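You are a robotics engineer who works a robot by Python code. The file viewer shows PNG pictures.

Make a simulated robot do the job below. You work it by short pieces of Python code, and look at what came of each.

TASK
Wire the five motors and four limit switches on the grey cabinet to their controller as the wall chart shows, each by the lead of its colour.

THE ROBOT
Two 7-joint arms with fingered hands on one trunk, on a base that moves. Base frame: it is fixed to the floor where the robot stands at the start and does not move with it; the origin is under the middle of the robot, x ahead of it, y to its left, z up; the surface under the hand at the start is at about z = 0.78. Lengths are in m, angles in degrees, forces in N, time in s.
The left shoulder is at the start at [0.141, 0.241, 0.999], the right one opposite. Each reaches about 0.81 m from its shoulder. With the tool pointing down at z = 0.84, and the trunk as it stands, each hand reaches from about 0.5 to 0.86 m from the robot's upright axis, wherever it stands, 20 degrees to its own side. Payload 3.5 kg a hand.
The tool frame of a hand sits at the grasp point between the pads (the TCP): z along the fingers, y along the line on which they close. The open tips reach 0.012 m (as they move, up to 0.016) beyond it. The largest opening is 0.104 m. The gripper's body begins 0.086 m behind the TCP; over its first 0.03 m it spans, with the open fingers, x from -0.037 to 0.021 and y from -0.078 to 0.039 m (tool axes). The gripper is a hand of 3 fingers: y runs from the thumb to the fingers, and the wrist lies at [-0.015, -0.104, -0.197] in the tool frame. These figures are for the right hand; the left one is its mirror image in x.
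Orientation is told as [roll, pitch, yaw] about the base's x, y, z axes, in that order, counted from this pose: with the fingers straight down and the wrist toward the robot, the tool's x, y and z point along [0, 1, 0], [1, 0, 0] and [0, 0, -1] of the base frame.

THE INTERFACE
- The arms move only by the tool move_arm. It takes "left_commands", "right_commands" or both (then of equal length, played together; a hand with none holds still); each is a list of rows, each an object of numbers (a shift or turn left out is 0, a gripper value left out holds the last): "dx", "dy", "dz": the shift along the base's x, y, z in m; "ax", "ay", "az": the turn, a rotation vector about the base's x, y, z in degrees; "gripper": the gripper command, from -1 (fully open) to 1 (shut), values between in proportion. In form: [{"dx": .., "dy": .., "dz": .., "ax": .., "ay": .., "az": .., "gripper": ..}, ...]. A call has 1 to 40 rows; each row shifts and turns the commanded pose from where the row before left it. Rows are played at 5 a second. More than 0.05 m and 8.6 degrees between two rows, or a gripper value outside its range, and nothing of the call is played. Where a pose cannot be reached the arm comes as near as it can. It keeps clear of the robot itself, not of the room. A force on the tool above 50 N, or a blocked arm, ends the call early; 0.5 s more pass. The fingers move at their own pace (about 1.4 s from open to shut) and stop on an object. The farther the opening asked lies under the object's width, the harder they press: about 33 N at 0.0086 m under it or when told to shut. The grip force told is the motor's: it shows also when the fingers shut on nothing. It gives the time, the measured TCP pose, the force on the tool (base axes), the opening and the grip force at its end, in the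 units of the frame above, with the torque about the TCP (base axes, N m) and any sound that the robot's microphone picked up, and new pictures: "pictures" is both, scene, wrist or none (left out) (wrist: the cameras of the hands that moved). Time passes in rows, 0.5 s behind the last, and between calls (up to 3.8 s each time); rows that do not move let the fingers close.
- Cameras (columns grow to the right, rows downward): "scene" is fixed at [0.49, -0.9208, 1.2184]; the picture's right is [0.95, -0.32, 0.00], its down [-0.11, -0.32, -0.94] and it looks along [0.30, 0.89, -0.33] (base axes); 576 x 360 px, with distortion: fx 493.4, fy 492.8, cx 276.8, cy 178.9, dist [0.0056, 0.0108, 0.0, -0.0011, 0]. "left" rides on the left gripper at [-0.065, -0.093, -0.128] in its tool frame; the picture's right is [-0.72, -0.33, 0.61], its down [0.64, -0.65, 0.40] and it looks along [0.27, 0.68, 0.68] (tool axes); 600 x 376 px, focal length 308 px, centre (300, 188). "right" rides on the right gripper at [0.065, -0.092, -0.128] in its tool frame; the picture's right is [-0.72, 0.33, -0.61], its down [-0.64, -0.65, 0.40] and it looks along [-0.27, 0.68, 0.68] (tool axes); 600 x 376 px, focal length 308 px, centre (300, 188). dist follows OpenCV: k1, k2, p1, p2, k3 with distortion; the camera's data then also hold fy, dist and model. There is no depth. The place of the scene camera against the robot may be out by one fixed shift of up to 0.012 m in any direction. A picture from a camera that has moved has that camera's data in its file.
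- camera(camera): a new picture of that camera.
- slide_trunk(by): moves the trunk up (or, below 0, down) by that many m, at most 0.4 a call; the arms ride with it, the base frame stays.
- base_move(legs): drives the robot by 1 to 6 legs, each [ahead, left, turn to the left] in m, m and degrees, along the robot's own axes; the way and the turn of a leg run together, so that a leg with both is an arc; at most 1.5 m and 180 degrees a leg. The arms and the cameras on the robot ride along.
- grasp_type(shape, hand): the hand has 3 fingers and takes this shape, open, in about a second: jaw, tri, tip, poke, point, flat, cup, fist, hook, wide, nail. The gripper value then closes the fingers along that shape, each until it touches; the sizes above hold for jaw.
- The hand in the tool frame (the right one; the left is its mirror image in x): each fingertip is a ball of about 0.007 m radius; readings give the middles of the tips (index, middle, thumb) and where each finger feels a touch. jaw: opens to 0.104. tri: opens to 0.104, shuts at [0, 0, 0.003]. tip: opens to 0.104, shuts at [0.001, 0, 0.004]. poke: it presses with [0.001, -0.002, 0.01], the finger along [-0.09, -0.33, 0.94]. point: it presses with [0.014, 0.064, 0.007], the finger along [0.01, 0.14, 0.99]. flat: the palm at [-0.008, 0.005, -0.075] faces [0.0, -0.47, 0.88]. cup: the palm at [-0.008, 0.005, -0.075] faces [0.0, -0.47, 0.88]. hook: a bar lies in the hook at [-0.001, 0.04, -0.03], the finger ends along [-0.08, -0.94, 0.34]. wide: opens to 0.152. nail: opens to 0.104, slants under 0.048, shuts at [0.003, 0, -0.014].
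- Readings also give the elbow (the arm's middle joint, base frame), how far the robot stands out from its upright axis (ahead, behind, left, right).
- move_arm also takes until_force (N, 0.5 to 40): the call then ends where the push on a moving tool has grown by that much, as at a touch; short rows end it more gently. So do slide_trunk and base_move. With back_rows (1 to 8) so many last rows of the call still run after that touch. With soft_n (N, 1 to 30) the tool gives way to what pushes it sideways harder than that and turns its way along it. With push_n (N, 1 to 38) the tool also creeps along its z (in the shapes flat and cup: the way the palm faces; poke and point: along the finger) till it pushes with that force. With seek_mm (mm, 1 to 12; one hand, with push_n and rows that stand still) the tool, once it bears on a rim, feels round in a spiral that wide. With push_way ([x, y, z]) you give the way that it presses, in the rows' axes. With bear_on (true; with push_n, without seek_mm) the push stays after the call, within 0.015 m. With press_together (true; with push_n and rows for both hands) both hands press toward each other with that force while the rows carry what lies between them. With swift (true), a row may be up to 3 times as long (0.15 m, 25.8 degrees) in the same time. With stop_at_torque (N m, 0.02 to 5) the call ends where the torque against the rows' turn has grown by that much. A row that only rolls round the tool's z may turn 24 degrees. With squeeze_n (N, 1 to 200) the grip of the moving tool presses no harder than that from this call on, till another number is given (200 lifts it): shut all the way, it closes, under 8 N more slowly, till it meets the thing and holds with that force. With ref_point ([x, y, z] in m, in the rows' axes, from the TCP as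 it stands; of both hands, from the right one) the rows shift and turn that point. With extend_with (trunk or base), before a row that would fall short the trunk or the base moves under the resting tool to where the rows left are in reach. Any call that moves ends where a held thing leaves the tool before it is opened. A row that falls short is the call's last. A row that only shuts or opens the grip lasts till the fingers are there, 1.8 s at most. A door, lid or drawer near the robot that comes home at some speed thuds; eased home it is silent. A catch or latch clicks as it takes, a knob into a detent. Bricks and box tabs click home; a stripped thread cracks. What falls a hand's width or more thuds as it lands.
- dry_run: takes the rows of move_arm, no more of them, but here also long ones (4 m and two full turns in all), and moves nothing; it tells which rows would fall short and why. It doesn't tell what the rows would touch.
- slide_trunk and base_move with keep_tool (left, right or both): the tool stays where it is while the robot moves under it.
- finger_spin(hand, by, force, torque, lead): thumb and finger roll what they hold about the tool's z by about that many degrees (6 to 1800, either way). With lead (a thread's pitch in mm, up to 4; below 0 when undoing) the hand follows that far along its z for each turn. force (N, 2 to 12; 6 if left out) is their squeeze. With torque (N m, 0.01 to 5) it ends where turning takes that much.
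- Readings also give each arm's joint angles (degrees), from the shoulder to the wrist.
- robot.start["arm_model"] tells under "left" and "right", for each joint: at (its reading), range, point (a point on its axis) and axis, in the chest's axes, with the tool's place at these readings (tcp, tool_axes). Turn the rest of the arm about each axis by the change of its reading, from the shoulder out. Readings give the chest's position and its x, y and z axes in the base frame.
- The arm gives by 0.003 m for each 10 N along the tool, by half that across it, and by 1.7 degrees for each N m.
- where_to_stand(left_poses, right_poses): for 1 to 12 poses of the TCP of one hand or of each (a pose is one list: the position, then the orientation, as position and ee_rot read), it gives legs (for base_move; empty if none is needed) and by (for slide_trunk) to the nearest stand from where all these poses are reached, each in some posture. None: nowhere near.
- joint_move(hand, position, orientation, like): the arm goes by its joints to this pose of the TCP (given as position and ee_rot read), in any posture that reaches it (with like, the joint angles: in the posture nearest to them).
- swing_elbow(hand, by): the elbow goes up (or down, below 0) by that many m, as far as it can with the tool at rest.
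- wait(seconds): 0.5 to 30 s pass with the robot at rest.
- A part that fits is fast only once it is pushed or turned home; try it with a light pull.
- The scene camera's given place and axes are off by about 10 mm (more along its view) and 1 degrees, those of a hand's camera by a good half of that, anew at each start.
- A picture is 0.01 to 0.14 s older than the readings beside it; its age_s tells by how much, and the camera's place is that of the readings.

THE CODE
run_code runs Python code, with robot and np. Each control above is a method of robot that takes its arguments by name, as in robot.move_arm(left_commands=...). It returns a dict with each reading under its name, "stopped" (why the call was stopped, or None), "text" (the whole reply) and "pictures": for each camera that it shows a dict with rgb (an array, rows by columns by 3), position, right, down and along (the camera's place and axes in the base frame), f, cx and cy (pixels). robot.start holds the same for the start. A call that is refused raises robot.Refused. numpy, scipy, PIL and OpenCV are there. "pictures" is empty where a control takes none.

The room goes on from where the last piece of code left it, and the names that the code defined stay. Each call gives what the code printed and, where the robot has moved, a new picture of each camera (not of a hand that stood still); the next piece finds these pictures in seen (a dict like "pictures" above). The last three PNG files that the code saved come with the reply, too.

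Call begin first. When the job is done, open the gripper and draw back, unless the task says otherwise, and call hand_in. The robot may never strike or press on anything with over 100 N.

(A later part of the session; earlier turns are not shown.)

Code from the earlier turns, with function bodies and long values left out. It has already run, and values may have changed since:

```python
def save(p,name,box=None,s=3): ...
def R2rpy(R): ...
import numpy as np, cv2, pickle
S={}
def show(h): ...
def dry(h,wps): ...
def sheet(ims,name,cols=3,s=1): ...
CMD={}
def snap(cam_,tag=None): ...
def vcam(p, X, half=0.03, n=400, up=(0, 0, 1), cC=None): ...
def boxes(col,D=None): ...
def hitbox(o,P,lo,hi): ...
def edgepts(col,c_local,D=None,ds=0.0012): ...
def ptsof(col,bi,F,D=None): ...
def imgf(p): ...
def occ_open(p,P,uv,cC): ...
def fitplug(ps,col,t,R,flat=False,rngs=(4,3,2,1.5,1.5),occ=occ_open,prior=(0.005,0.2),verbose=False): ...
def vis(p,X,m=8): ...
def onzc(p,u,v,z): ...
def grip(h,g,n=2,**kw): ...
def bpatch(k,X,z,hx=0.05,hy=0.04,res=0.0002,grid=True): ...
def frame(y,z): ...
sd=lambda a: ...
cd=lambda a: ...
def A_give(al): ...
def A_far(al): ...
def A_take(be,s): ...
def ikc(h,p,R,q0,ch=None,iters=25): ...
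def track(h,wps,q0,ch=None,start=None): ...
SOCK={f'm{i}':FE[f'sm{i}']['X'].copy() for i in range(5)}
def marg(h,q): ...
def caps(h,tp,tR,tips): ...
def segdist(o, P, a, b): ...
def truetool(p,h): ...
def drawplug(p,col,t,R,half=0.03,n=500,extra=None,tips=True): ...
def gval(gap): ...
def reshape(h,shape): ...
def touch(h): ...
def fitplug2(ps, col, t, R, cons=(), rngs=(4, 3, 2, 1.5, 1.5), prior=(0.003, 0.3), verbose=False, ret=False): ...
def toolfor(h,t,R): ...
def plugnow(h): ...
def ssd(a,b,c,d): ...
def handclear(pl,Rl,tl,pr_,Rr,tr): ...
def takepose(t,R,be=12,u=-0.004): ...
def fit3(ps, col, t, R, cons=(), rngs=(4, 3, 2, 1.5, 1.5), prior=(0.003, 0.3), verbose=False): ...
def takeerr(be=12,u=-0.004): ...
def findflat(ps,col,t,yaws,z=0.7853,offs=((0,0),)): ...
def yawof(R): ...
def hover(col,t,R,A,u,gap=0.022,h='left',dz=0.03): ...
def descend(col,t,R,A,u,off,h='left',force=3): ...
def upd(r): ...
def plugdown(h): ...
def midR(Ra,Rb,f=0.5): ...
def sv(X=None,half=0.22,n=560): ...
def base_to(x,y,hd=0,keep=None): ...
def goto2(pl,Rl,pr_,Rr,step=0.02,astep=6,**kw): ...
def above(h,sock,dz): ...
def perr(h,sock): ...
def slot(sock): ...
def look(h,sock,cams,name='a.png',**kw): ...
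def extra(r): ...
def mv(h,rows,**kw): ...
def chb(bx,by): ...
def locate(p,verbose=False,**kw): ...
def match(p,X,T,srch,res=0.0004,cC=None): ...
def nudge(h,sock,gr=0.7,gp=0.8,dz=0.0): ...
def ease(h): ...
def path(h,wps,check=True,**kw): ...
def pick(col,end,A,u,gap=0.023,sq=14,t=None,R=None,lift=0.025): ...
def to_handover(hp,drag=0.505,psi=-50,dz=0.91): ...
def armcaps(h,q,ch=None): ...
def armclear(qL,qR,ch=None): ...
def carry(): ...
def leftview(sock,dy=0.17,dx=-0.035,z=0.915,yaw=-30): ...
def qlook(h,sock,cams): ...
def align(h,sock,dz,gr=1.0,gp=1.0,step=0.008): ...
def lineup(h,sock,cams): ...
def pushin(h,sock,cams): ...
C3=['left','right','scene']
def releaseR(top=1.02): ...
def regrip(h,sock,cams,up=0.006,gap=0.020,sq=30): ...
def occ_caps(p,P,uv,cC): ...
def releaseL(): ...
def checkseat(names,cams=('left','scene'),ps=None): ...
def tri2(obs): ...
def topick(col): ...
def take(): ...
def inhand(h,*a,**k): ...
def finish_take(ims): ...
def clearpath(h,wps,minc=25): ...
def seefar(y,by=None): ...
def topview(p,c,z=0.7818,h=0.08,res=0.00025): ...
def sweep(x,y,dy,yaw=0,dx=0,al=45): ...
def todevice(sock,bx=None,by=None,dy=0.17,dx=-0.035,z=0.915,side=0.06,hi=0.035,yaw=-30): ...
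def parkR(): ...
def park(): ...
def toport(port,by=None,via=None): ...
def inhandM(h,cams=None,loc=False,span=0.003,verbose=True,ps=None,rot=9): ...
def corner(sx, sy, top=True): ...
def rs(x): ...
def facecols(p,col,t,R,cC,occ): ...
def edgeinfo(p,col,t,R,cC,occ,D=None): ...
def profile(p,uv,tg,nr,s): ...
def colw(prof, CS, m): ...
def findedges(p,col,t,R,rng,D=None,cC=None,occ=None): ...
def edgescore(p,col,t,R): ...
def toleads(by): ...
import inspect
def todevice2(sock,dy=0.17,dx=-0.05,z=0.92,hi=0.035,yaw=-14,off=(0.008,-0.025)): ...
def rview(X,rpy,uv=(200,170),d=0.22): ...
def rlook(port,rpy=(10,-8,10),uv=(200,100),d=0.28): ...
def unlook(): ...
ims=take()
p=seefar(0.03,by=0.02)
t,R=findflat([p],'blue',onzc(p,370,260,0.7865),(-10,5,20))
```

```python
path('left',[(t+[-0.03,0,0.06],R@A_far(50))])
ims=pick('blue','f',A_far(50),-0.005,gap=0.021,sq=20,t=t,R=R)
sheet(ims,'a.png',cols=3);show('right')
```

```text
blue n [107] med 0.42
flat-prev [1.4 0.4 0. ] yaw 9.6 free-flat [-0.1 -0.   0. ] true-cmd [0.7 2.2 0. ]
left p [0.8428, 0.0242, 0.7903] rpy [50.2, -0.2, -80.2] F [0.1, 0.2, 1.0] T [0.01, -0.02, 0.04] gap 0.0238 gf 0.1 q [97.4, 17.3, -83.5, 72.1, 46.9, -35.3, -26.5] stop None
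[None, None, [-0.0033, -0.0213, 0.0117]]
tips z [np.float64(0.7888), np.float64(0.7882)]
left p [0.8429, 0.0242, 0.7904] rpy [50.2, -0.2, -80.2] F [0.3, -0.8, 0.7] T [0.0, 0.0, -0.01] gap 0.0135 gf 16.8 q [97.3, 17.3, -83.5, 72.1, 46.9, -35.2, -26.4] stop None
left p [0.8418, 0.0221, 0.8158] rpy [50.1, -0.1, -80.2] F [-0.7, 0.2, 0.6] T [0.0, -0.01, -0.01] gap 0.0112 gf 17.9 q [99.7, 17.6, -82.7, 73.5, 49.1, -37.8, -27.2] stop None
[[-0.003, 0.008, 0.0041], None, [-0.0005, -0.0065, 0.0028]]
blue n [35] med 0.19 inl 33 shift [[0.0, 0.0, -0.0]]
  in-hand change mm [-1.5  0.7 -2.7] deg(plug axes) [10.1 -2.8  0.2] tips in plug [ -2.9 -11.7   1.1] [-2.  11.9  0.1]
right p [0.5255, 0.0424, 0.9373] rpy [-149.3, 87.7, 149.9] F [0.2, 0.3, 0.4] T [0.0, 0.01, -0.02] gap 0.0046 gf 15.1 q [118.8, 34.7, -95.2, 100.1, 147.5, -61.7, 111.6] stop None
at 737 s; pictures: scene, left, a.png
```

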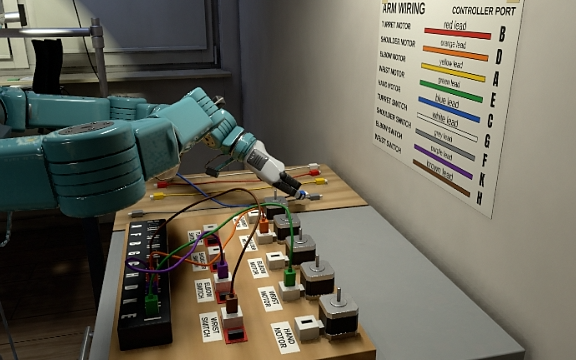

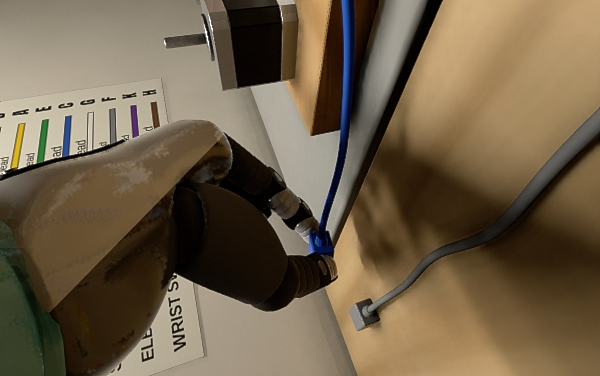

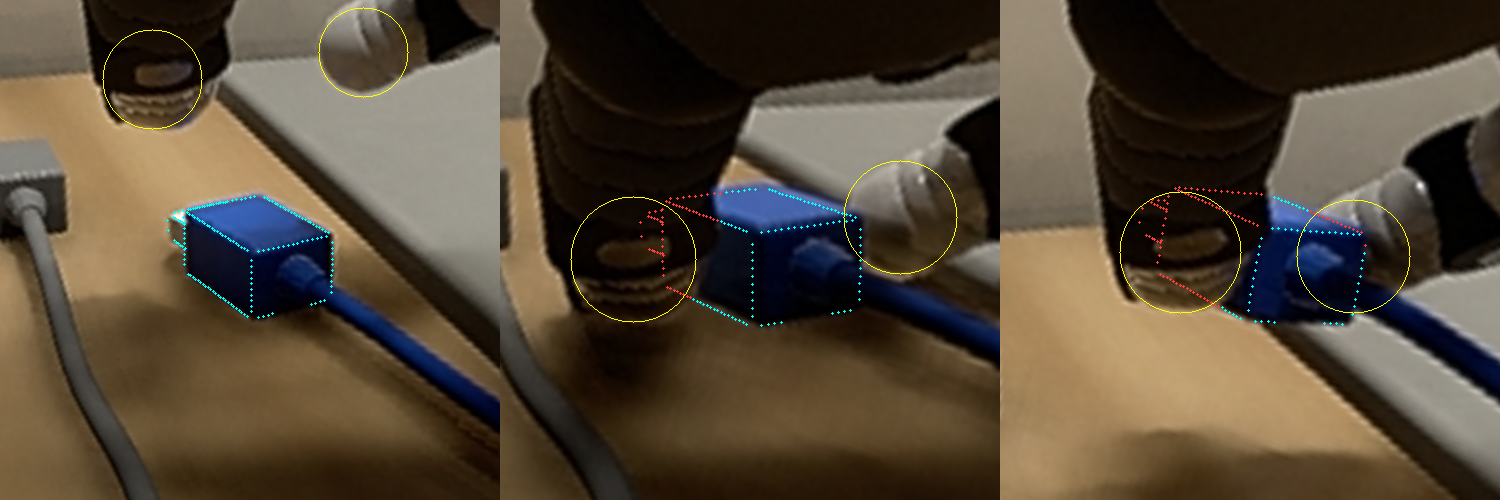

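```python
path('left',[(CMD['left'][0]+[-0.005,0.005,0.03],CMD['left'][1])],step=0.01)
base_to(0.068,0.09)
i0=carry()
upd(robot.swing_elbow(hand='right',by=0.10))
ims=inhand('right',['left','right'],loc=True)+inhandM('left',['left','right'],loc=True)
sheet(ims,'a.png',cols=2);sheet(i0,'b.png',cols=3)
show('left');show('right')
```

```text
base [0.0723, 0.0919, -0.7] None
(53, 9, 9)
(166, 2, 2)
(175, 2, 9)
(131, 0, 8)
left p [0.6328, 0.1804, 0.9488] rpy [-42.8, 0.2, -19.3] F [0.2, -0.1, 0.1] T [0.01, 0.02, -0.01] gap 0.0121 gf 17.9 q [94.4, 50.3, -54.1, 110.0, 92.7, -61.9, 52.8] stop None
right p [0.6328, -0.0014, 0.9613] rpy [12.1, 1.7, 78.3] F [-0.6, -1.5, -0.5] T [0.0, 0.0, 0.0] gap 0.0042 gf 15.0 q [115.2, 29.6, -68.6, 77.3, 115.4, -87.6, -21.0] stop None
locate left 17 med err 0.054 [ 1.6  0.  -1.5] [ 0.08 -0.01  0.05]
few 0
blue n [55, 55] med 0.28 inl 84 shift [[-0.0, -0.0, 0.0], [0.1, -0.0, -0.1]]
  in-hand change mm [ 0.6  0.5 -0.5] deg(plug axes) [-12.8  -3.2   4.7] tips in plug [-3.4 -2.6 -9.1] [-3.  -0.6 10.6]
multi [11.5, 11.5, 11.4, 11.4, 11.4, 11.4, 11.4, 11.4, 11.2, 11.2, 10.2, 8.9, 7.6] moved [-1.1 -0.4 -0.8] [-10.4   1.5   2.2]
blue n [31, 90] med 0.32 inl 95 shift [[-0.0, -0.0, -0.0], [0.3, 0.2, 0.1]]
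  in-hand change mm [ 0.1  0.  -0.1] deg(plug axes) [1.2 0.3 0.1] tips in plug [ -2.9 -12.    1.7] [-2.4 12.7  1.7]
left p [0.6302, 0.1807, 0.9525] rpy [-42.7, -0.1, -19.1] F [-0.2, 0.1, 1.0] T [0.01, -0.03, 0.04] gap 0.013 gf 17.8 q [95.9, 50.8, -55.6, 110.2, 93.4, -61.2, 53.0] stop None
right p [0.6314, -0.0009, 0.9656] rpy [12.0, 1.7, 78.4] F [-1.2, 0.4, 1.1] T [0.02, -0.05, 0.01] gap 0.0042 gf 14.8 q [142.3, 29.1, -113.7, 77.4, 149.6, -69.0, -38.3] stop None
at 755 s; pictures: scene, right, left, a.png, b.png
```

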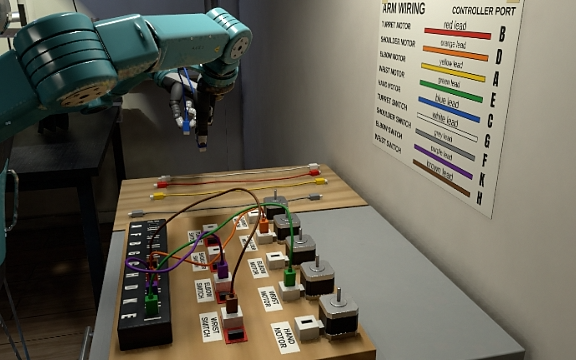

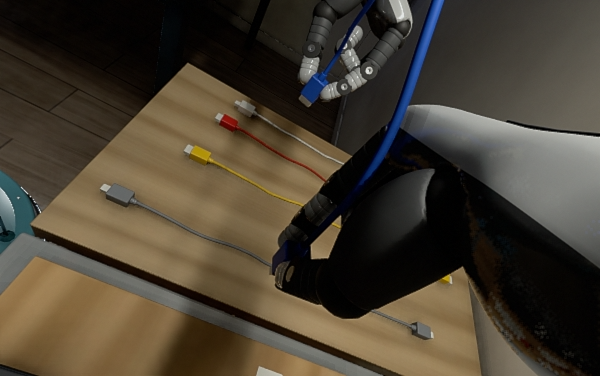

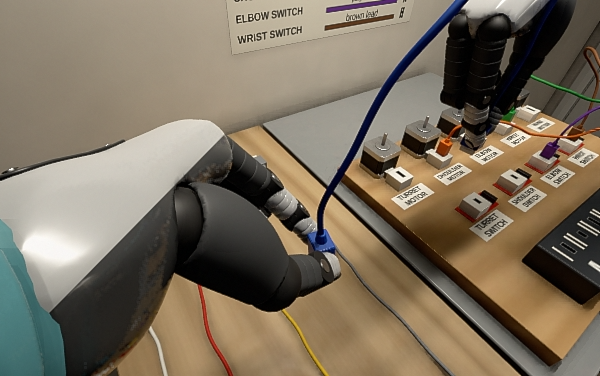

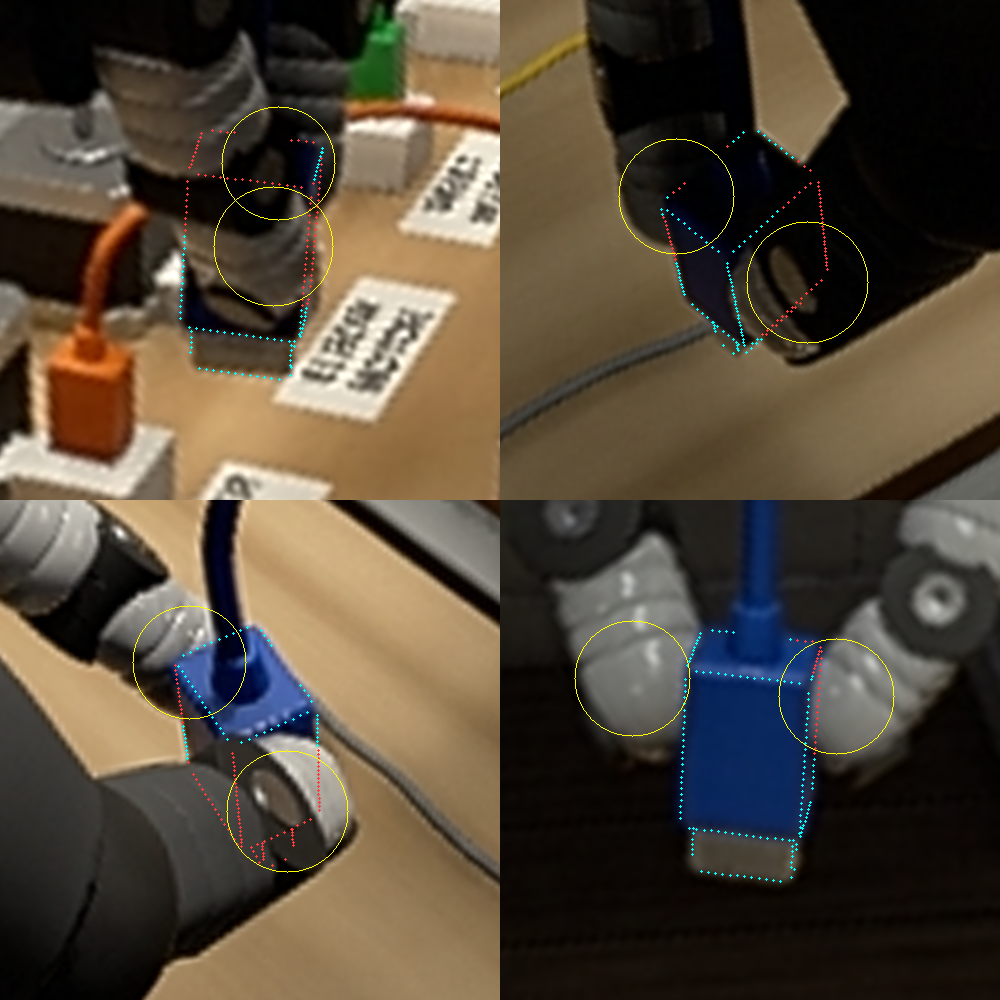

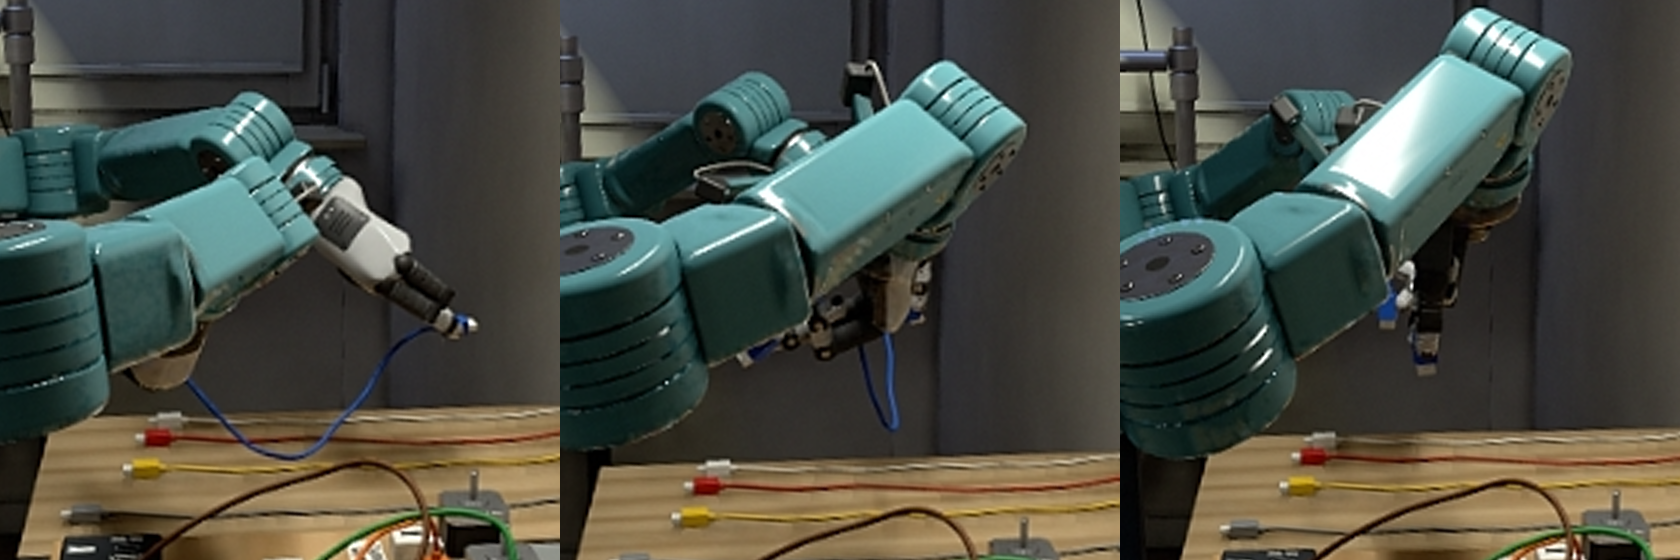

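```python
ims=inhandM('right',C3,loc=True);sheet(ims,'a.png',cols=3)
pR,RR=above('right','m4',0.035);print(pR,R2rpy(RR) if 'R2rpy' in globals() else RR, S['right_fingertips'],touch('right'))
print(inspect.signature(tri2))
```

```text
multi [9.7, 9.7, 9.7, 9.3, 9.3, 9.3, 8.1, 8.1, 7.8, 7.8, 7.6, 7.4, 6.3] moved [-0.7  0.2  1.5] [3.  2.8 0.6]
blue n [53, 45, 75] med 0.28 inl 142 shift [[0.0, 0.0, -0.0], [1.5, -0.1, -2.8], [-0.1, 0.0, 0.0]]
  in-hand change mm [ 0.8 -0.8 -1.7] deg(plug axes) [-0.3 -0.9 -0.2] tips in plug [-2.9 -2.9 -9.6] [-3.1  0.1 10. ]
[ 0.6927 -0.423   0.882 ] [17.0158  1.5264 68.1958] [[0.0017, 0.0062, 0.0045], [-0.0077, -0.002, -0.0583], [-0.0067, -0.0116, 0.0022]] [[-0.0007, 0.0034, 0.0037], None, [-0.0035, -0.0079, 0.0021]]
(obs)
at 755 s; pictures: a.png
```

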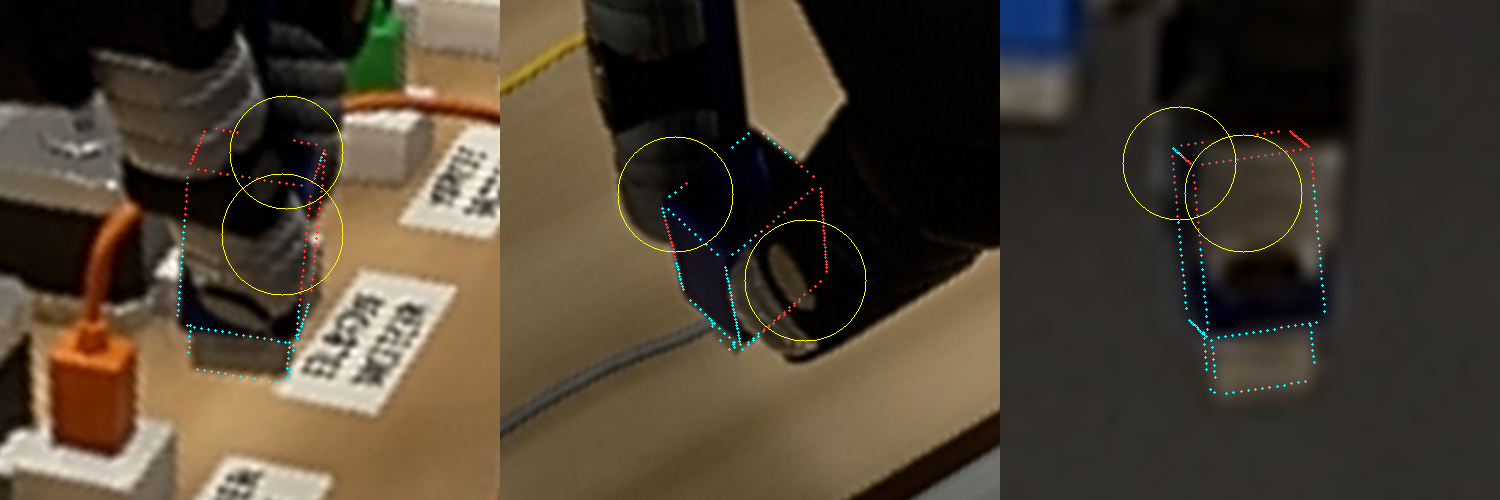

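```python
RR=above('right','m4',0.035)[1]
goto2(np.array([0.61,0.16,1.01]),CMD['left'][1],np.array([0.65,-0.03,1.025]),RR)
base_to(0.085,SOCK['m4'][1]+0.175);upd(robot.wait(seconds=0.5));show('left');show('right');print(S['right_elbow'])
pl=snap('left');locate(pl);pr=snap('right');locate(pr);psn=snap('scene')
save(pl,'a.png',s=2);save(pr,'b.png',s=2)
```

```text
base [0.0799, -0.2533, -0.9] None
left p [0.6222, -0.1856, 1.0094] rpy [-42.8, 0.2, -19.4] F [-0.4, 0.8, -0.1] T [0.01, 0.02, 0.01] gap 0.0119 gf 19.2 q [105.4, 47.6, -54.4, 111.1, 95.6, -67.3, 61.3] stop None
right p [0.66, -0.3793, 1.0282] rpy [17.2, 1.4, 68.2] F [-0.2, -0.6, 0.0] T [-0.02, -0.01, 0.01] gap 0.0042 gf 15.1 q [140.4, 30.3, -101.0, 65.0, 143.7, -82.3, -25.9] stop None
[0.4586, -0.6265, 1.1325]
at 760 s; pictures: scene, right, left, a.png, b.png
```

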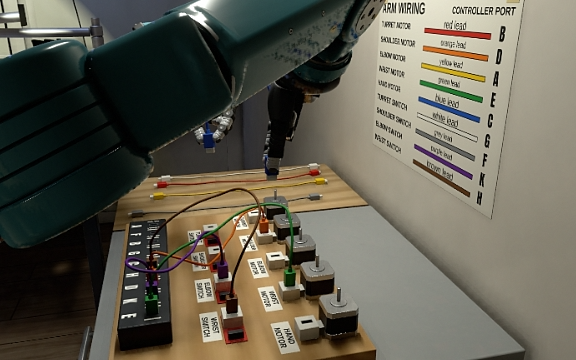

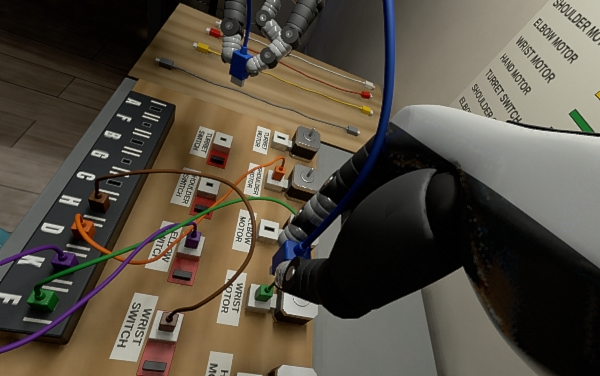

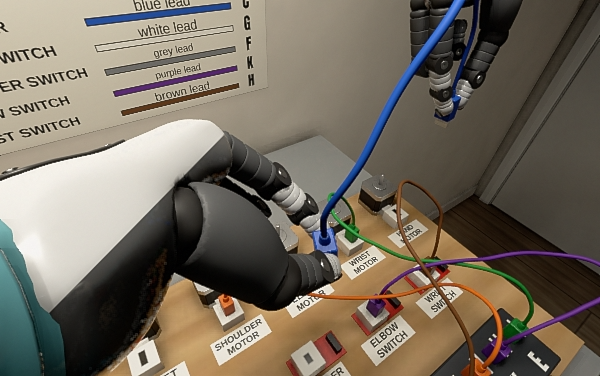

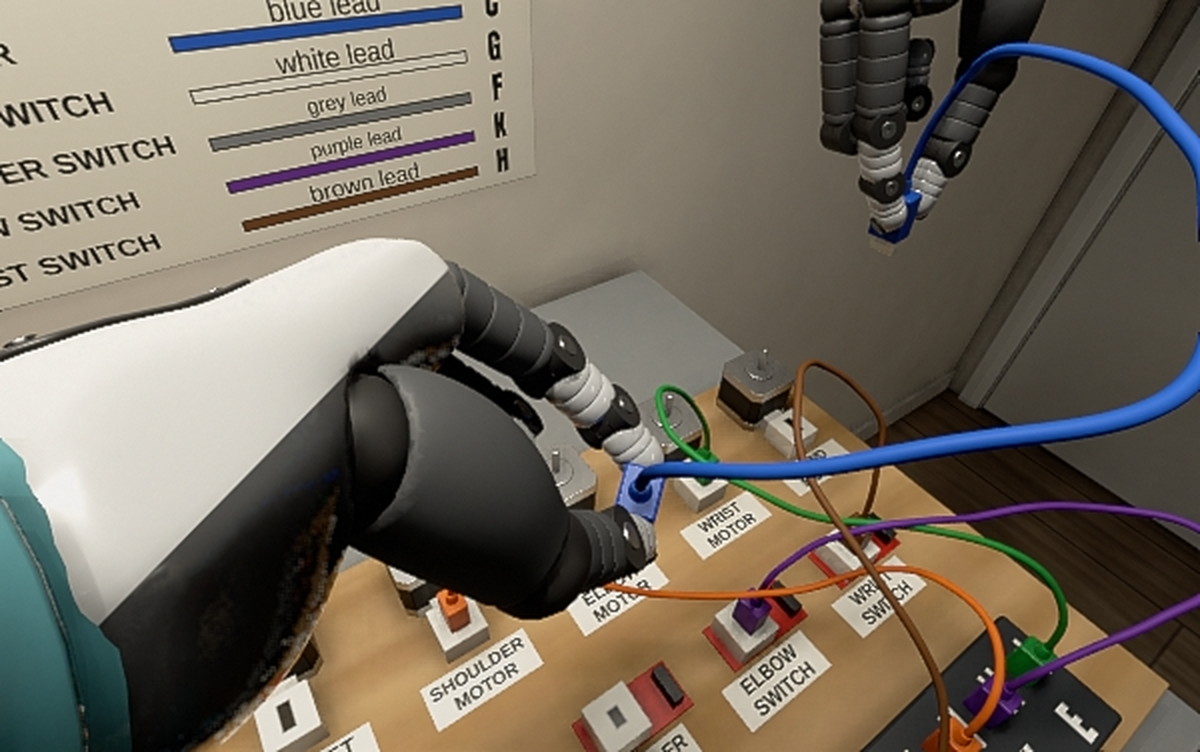

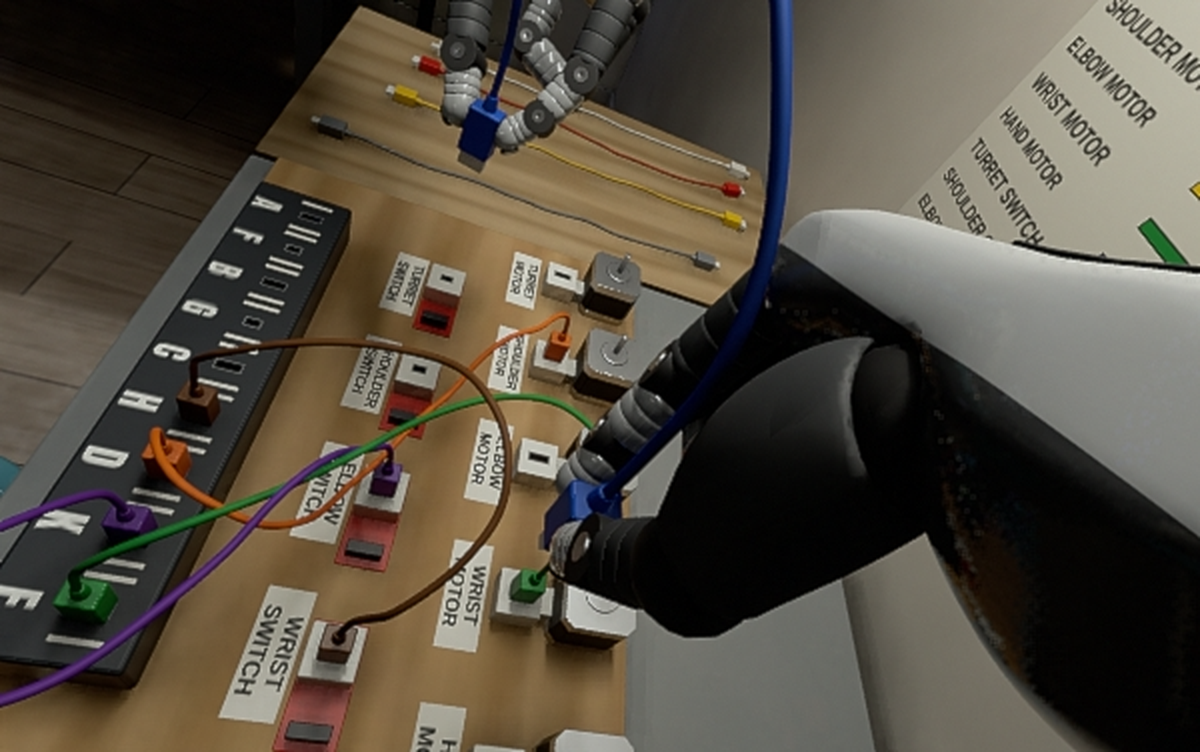

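```python
upd(robot.wait(seconds=1.0));show('left');show('right');print(S['left_fingertips'],touch('left'))
ims=inhandM('left',['left','right'],loc=True)+inhandM('right',['left','right'],loc=True);sheet(ims,'a.png',cols=2)
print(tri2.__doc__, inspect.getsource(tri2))
```

```text
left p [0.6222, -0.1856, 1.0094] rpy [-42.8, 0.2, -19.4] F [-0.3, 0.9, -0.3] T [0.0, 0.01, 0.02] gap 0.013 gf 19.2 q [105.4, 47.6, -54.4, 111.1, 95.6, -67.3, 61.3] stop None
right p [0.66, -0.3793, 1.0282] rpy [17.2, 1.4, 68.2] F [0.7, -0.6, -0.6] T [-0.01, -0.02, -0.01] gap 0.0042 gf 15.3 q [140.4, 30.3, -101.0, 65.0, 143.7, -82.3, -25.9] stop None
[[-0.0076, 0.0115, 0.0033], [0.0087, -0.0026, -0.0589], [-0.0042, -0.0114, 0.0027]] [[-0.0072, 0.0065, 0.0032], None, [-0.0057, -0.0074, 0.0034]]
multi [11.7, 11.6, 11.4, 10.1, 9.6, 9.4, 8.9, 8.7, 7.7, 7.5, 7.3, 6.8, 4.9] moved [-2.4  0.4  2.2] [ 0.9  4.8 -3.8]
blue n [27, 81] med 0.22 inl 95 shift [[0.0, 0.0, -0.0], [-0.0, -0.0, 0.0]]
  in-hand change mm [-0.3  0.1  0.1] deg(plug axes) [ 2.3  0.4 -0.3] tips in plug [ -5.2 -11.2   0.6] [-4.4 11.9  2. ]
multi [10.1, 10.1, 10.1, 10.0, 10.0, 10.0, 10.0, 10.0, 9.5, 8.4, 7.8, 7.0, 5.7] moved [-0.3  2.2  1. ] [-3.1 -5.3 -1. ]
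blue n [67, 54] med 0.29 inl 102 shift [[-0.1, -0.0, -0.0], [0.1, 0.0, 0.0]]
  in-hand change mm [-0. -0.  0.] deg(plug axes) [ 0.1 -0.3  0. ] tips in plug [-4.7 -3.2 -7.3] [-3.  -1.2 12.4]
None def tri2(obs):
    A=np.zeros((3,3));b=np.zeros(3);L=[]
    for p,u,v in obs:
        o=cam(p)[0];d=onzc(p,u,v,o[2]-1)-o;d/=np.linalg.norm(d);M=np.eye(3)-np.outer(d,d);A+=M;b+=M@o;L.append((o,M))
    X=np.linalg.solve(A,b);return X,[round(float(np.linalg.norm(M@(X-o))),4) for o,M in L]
at 762 s; pictures: scene, a.png
```

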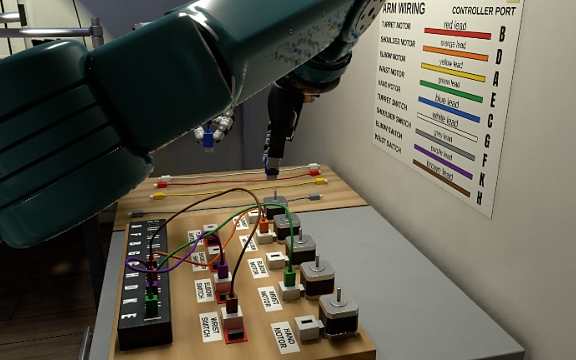

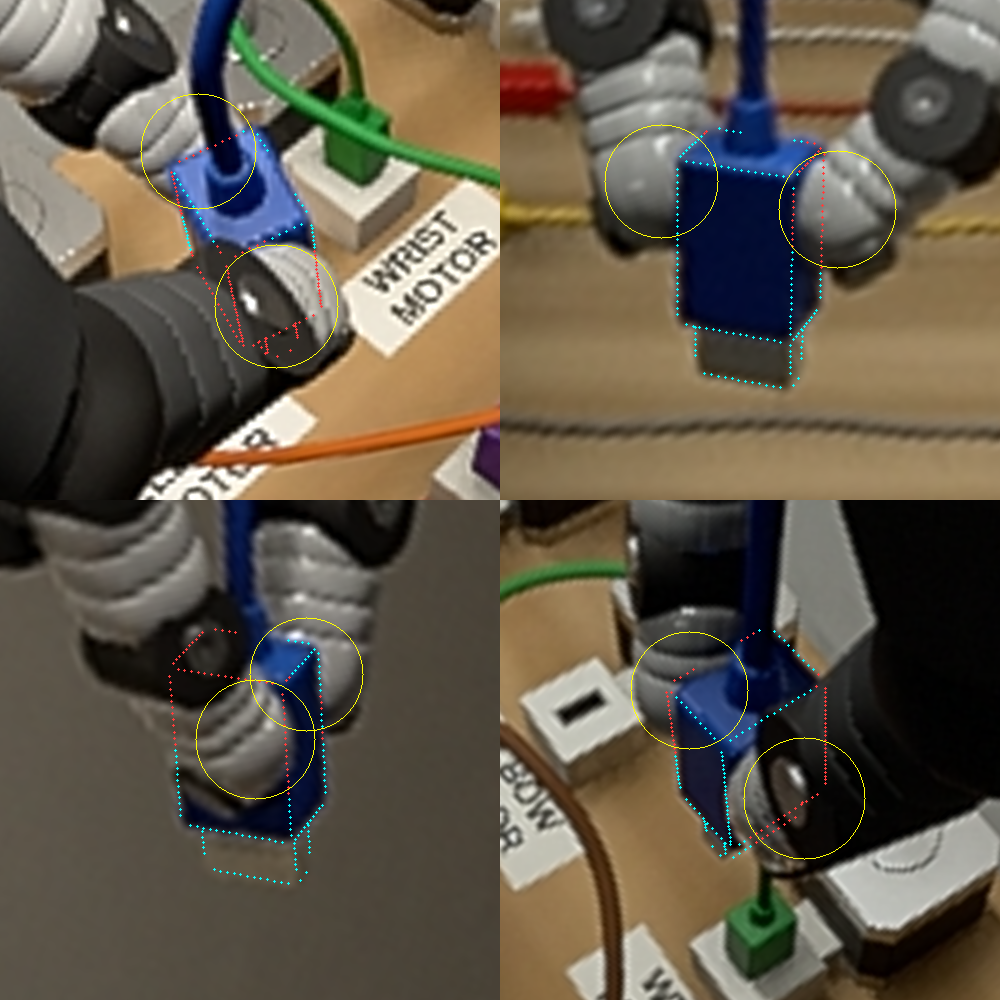

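```python
def watch(h,n=5):
    o=[]
    for k in range(n):
        upd(robot.wait(seconds=0.5));p=snap(h);print(S[h+'_finger_gap'],S[h+'_grasp_force'],S[h+'_fingertips'][0],S[h+'_fingertips'][2])
        o.append(vcam(p,CMD[h][0],0.03,300)[0])
    return o
o=watch('left',3)
mv('left',[dict(gripper=1.0),dict(),dict()],squeeze_n=12)
o+=watch('left',3);sheet(o,'a.png',cols=3)
```

```text
0.0131 19.0 [-0.0076, 0.0115, 0.0033] [-0.0062, -0.0129, 0.003]
0.0131 19.3 [-0.0076, 0.0115, 0.0033] [-0.0062, -0.0129, 0.003]
0.0131 18.7 [-0.0076, 0.0115, 0.0033] [-0.0062, -0.0129, 0.003]
0.0119 11.3 [-0.0013, 0.013, 0.0045] [-0.0039, -0.0121, 0.0034]
0.013 11.6 [-0.0013, 0.013, 0.0045] [-0.0014, -0.0116, 0.0012]
0.013 10.9 [-0.0013, 0.013, 0.0045] [-0.0014, -0.0116, 0.0012]
at 766 s; pictures: scene, a.png
```

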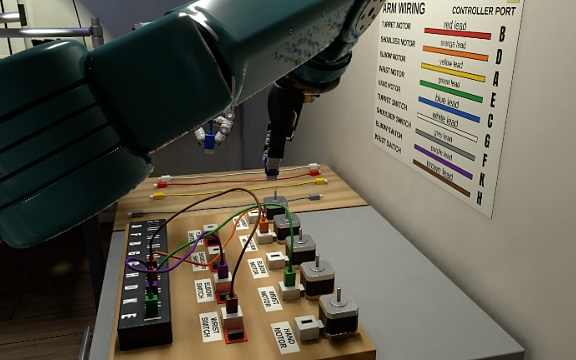

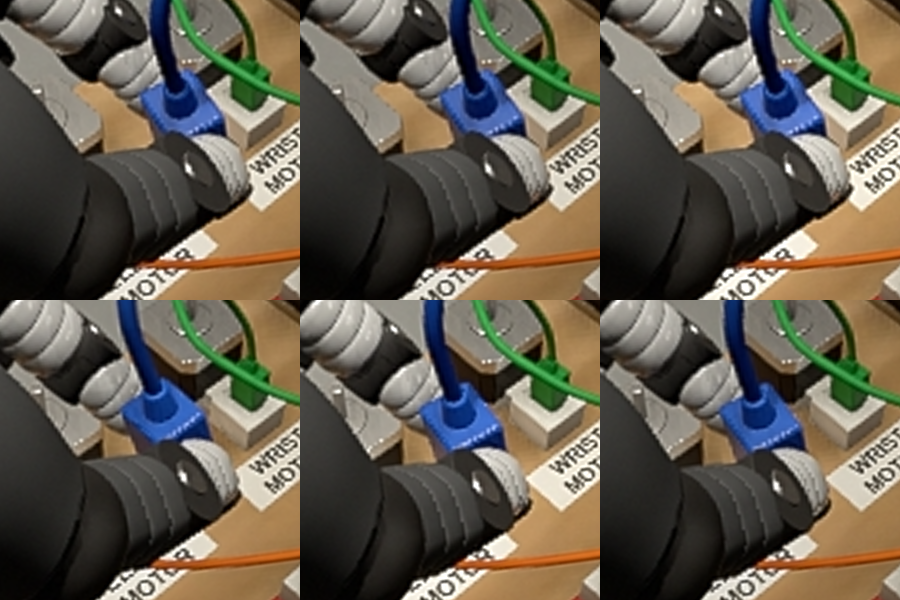

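```python
inhandM('left',['left','right'],loc=True)
def todevice3(sock,pL,RL,hi=0.035,off=(0.0,-0.02)):
    pR,RR=above('right',sock,hi)
    top=np.array([pR[0]+off[0],pR[1]+off[1],CMD['right'][0][2]]);mid=pR+[off[0],off[1],0.025]
    topL=np.r_[pL[:2],CMD['left'][0][2]]
    for h,w in(('left',[(topL,RL),(pL,RL)]),('right',[(top,RR),(mid,RR),(pR,RR),(pR-[0,0,hi+0.01],RR)])):
        tx=dry(h,w)
        if not tx.startswith('every'):raise RuntimeError(tx)
    goto2(topL,RL,top,RR,step=0.012);ims=[sv(np.array([0.62,SOCK[sock][1]+0.08,0.93]),0.2,700)]
    r=goto2(pL+[0,0,0.005],RL,mid,RR,step=0.01,until_force=4)
    if r['stopped']:raise RuntimeError(r['stopped'])
    r=goto2(pL,RL,pR,RR,step=0.008,until_force=4);upd(robot.wait(seconds=0.5));show('left');show('right');print('elbow',S['right_elbow'])
    ims.append(sv(np.array([0.62,SOCK[sock][1]+0.08,0.93]),0.2,700));sheet(ims,'b.png',cols=2)
    inhandM('right',C3,loc=True);return look('right',sock,C3)
ims=todevice3('m4',np.array([0.635,-0.235,0.975]),CMD['left'][1]);sheet(ims,'a.png',cols=3)
```

```text
multi [10.5, 7.8, 7.8, 7.7, 7.7, 7.7, 7.6, 7.2, 6.9, 5.3, 5.2, 4.9, 3.4] moved [ 4.1  0.9 -0. ] [-4.6 -1.8  8.1]
blue n [27, 89] med 0.22 inl 110 shift [[-0.0, -0.0, -0.0], [0.0, 0.0, 0.0]]
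  in-hand change mm [0. 0. 0.] deg(plug axes) [-0.7  0.   0.1] tips in plug [ -4.6 -11.2   0.7] [-4.5 13.5  3. ]
left p [0.6353, -0.2371, 0.9731] rpy [-42.8, 0.2, -19.4] F [0.4, 0.2, 0.5] T [0.01, 0.02, 0.01] gap 0.0137 gf 12.0 q [103.3, 40.5, -59.2, 110.3, 86.5, -63.1, 65.9] stop None
right p [0.6927, -0.4249, 0.8837] rpy [17.9, -3.9, 65.3] F [-0.6, 0.0, 0.1] T [0.01, -0.02, -0.05] gap 0.0014 gf 14.8 q [121.9, 41.6, -98.1, 73.1, 136.6, -68.8, -36.1] stop None
elbow [0.4562, -0.6772, 1.0424]
multi [6.2, 5.4, 5.2, 5.0, 5.0, 4.9, 4.9, 4.7, 4.7, 4.5, 4.4, 3.4, 3.3] moved [-3.7 -1.3  0. ] [-19.3  12.2   2.3]
blue n [62, 34, 0] med 0.34 inl 72 shift [[0.0, -0.0, 0.0], [-0.0, 0.0, -0.0], [0.0, 0.0, 0.0]]
  in-hand change mm [-0.  -0.1  0.1] deg(plug axes) [0.1 0.1 0.2] tips in plug [-5.7 -4.6 -9.3] [-5.8 -0.4 11.8]
locate left 4 med err 0.07 [ 0.4  0.1 -0.6] [-0.04  0.04  0.01]
locate right 25 med err 0.083 [-1.4 -1.1 -1. ] [ 0.01  0.06 -0.07]
blue n [62, 50, 0] med 0.42 inl 81 shift [[-0.0, 0.0, -0.0], [0.0, -0.0, 0.0], [0.0, 0.0, 0.0]]
  in-hand change mm [ 1.2  1.4 -0.9] deg(plug axes) [-14.1  -1.9   0.3] tips in plug [-5.1 -2.9 -8.2] [-4.4 -4.  13.2]
  tongue tip vs m4 (ex,ey,z) mm [ 3.7  2.6 36.7] tilt deg [ 9.9 -4.6 33.1]
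at 777 s; pictures: scene, right, left, b.png, a.png
```

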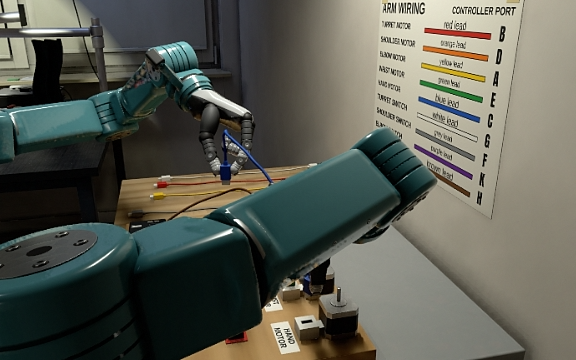

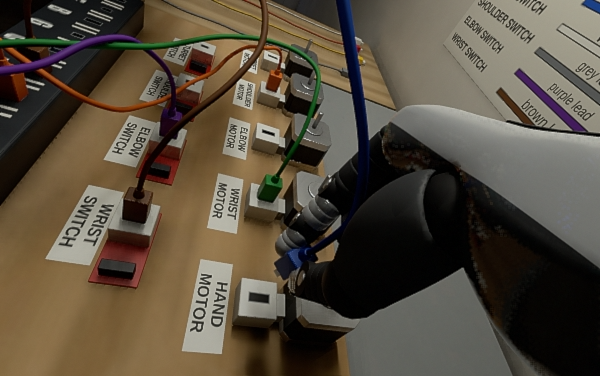

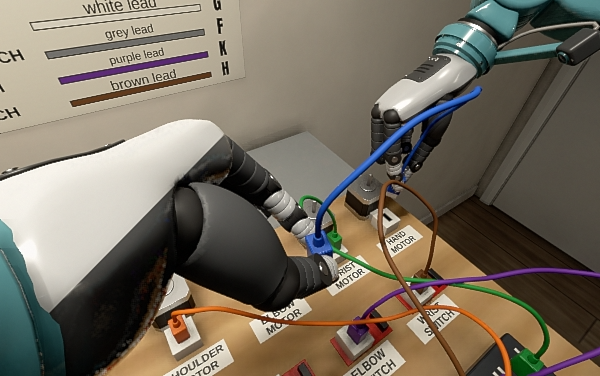

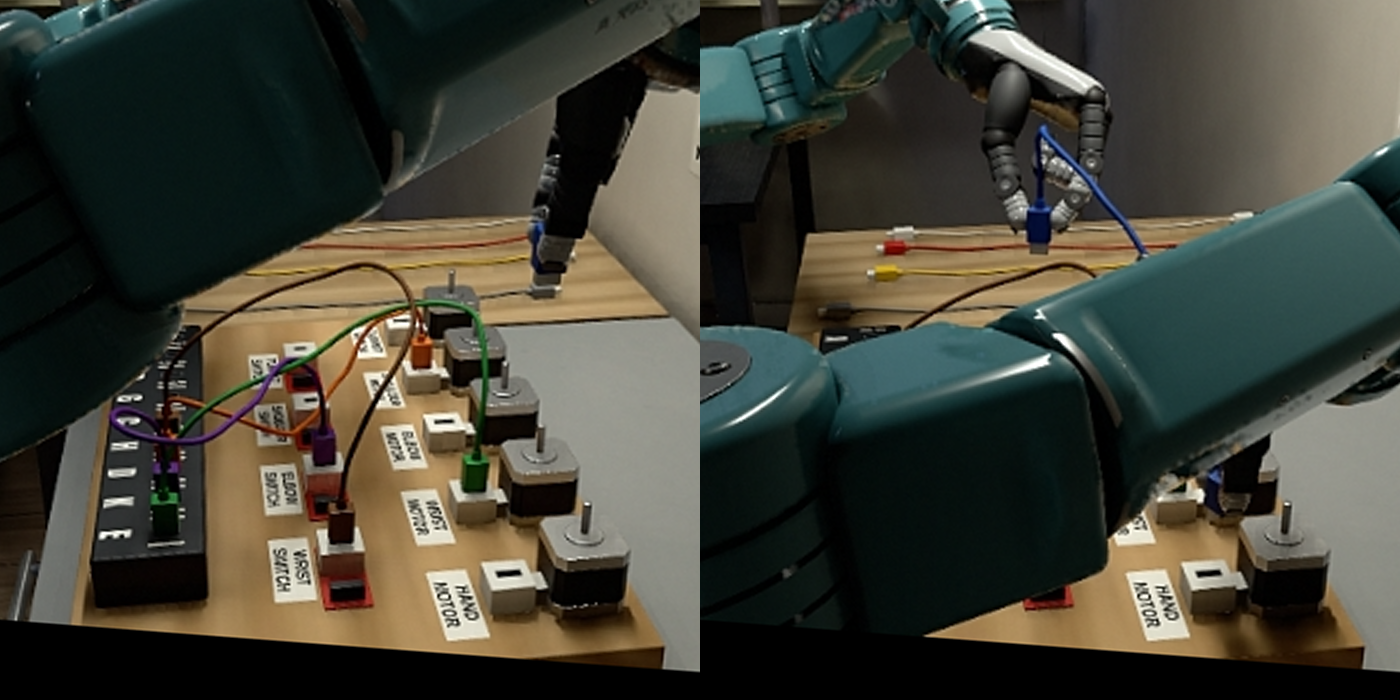

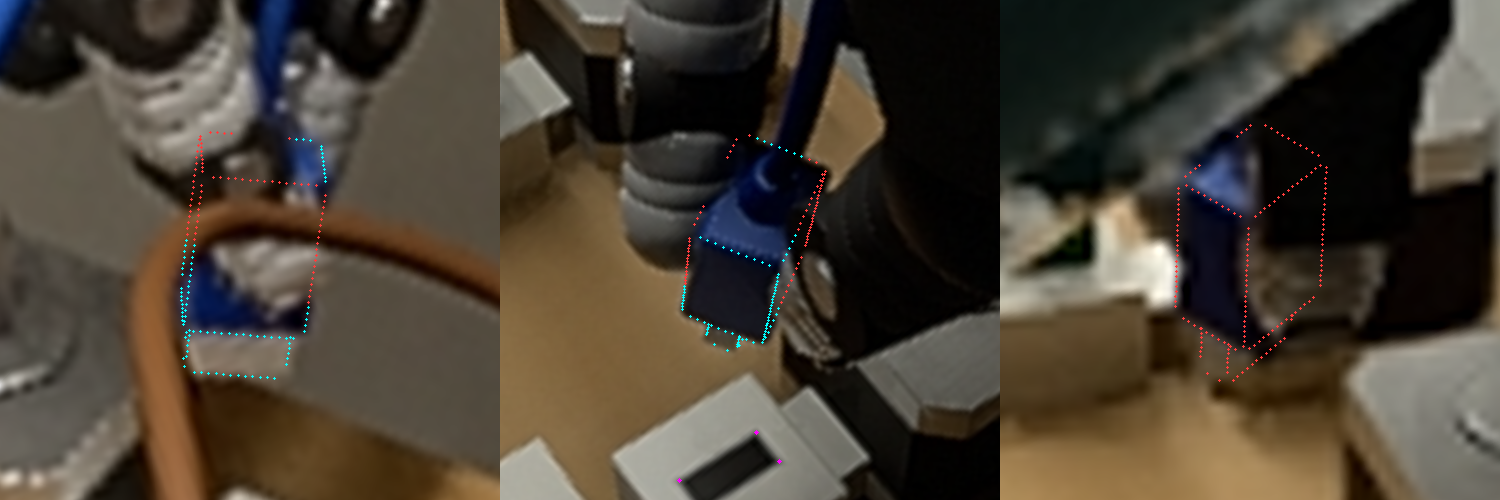

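```python
print(S['right_fingertips'],touch('right'))
mv('right',[dict(gripper=1.0),dict(),dict()],squeeze_n=7)
o=watch('right',3);print(touch('right'))
ims=inhandM('right',['left','right'],loc=True);perr('right','m4');sheet(o,'b.png',cols=3);sheet(ims,'a.png',cols=2)
```

```text
[[0.0021, 0.0022, 0.0032], [-0.0077, -0.002, -0.0583], [-0.0145, -0.0112, 0.0009]] [[-0.0017, 0.0014, 0.003], None, [-0.0102, -0.0083, 0.0007]]
0.0 7.0 [0.0019, 0.0032, 0.0045] [-0.0092, -0.0146, 0.003]
0.0 6.9 [0.0006, 0.0036, 0.0041] [-0.01, -0.0144, 0.0028]
0.0 6.8 [0.0006, 0.0036, 0.0041] [-0.01, -0.0144, 0.0028]
[[0.0001, 0.0005, 0.0043], None, [-0.0075, -0.0093, 0.0025]]
multi [10.3, 10.1, 9.7, 9.7, 9.7, 8.8, 8.7, 8.3, 8.1, 8.1, 8.0, 7.5, 7.4] moved [ 1.  -0.9  1.1] [ 9.7 -2.2  6.4]
blue n [63, 43] med 0.2 inl 92 shift [[0.0, -0.0, 0.0], [-0.0, 0.0, -0.0]]
  in-hand change mm [-0.1 -0.3  0.2] deg(plug axes) [ 3.1 -0.7 -1.1] tips in plug [-4.9 -0.7 -7.6] [-5.  -4.5 13. ]
  tongue tip vs m4 (ex,ey,z) mm [ 4.2  1.9 35.9] tilt deg [ 9.2 -9.2 19.7]
at 780 s; pictures: scene, b.png, a.png
```

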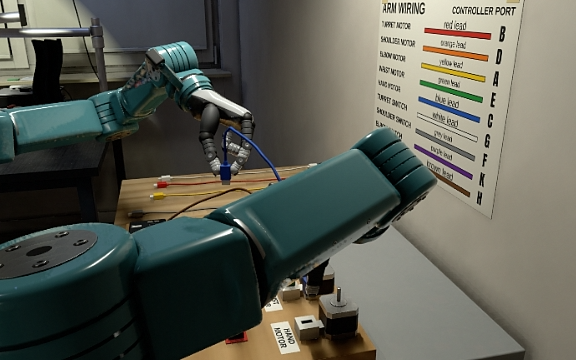

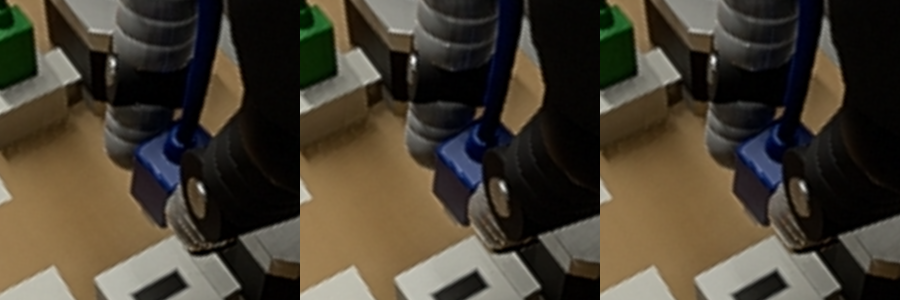

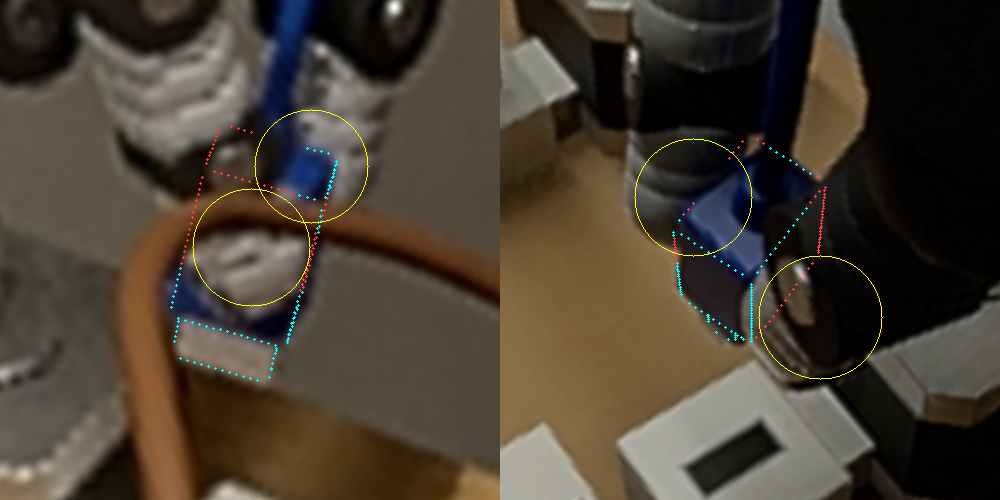

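```python
upd(robot.swing_elbow(hand='right',by=0.07));show('right');print(S['right_elbow'])
inhand('right',['left','right'],loc=True,draw=False)
pR,RR=above('right','m4',0.025);print(pR,R2rpy(RR),dry('right',[(pR,RR),(pR-[0,0,0.033],RR)]))
```

```text
right p [0.6924, -0.4249, 0.884] rpy [17.9, -4.0, 65.2] F [-0.3, 0.0, 0.2] T [-0.03, -0.02, 0.02] gap 0.0 gf 6.8 q [137.5, 35.8, -128.6, 72.6, 162.2, -61.0, -50.9] stop None
[0.4526, -0.6574, 1.109]
locate left 4 med err 0.049 [ 0.5 -0.  -0.9] [-0.04  0.04  0.01]
locate right 25 med err 0.084 [-1.5 -1.1 -1.2] [ 0.02  0.07 -0.08]
blue n [73, 49] med 0.3 inl 101 shift [[-0.0, -0.0, -0.0], [0.0, 0.0, 0.0]]
  in-hand change mm [-0.2 -0.6 -0.1] deg(plug axes) [11.8  1.1 -2.1] tips in plug [-4.5 -2.3 -8. ] [-5.  -1.8 12.9]
[ 0.6926 -0.4215  0.8738] [18.7308  8.4048 56.9927] every row is in reach
right fingertips at the last pose, as now bent (base frame): [[0.693, -0.417, 0.836], [0.718, -0.431, 0.892], [0.692, -0.439, 0.836]]
at 781 s; pictures: scene
```

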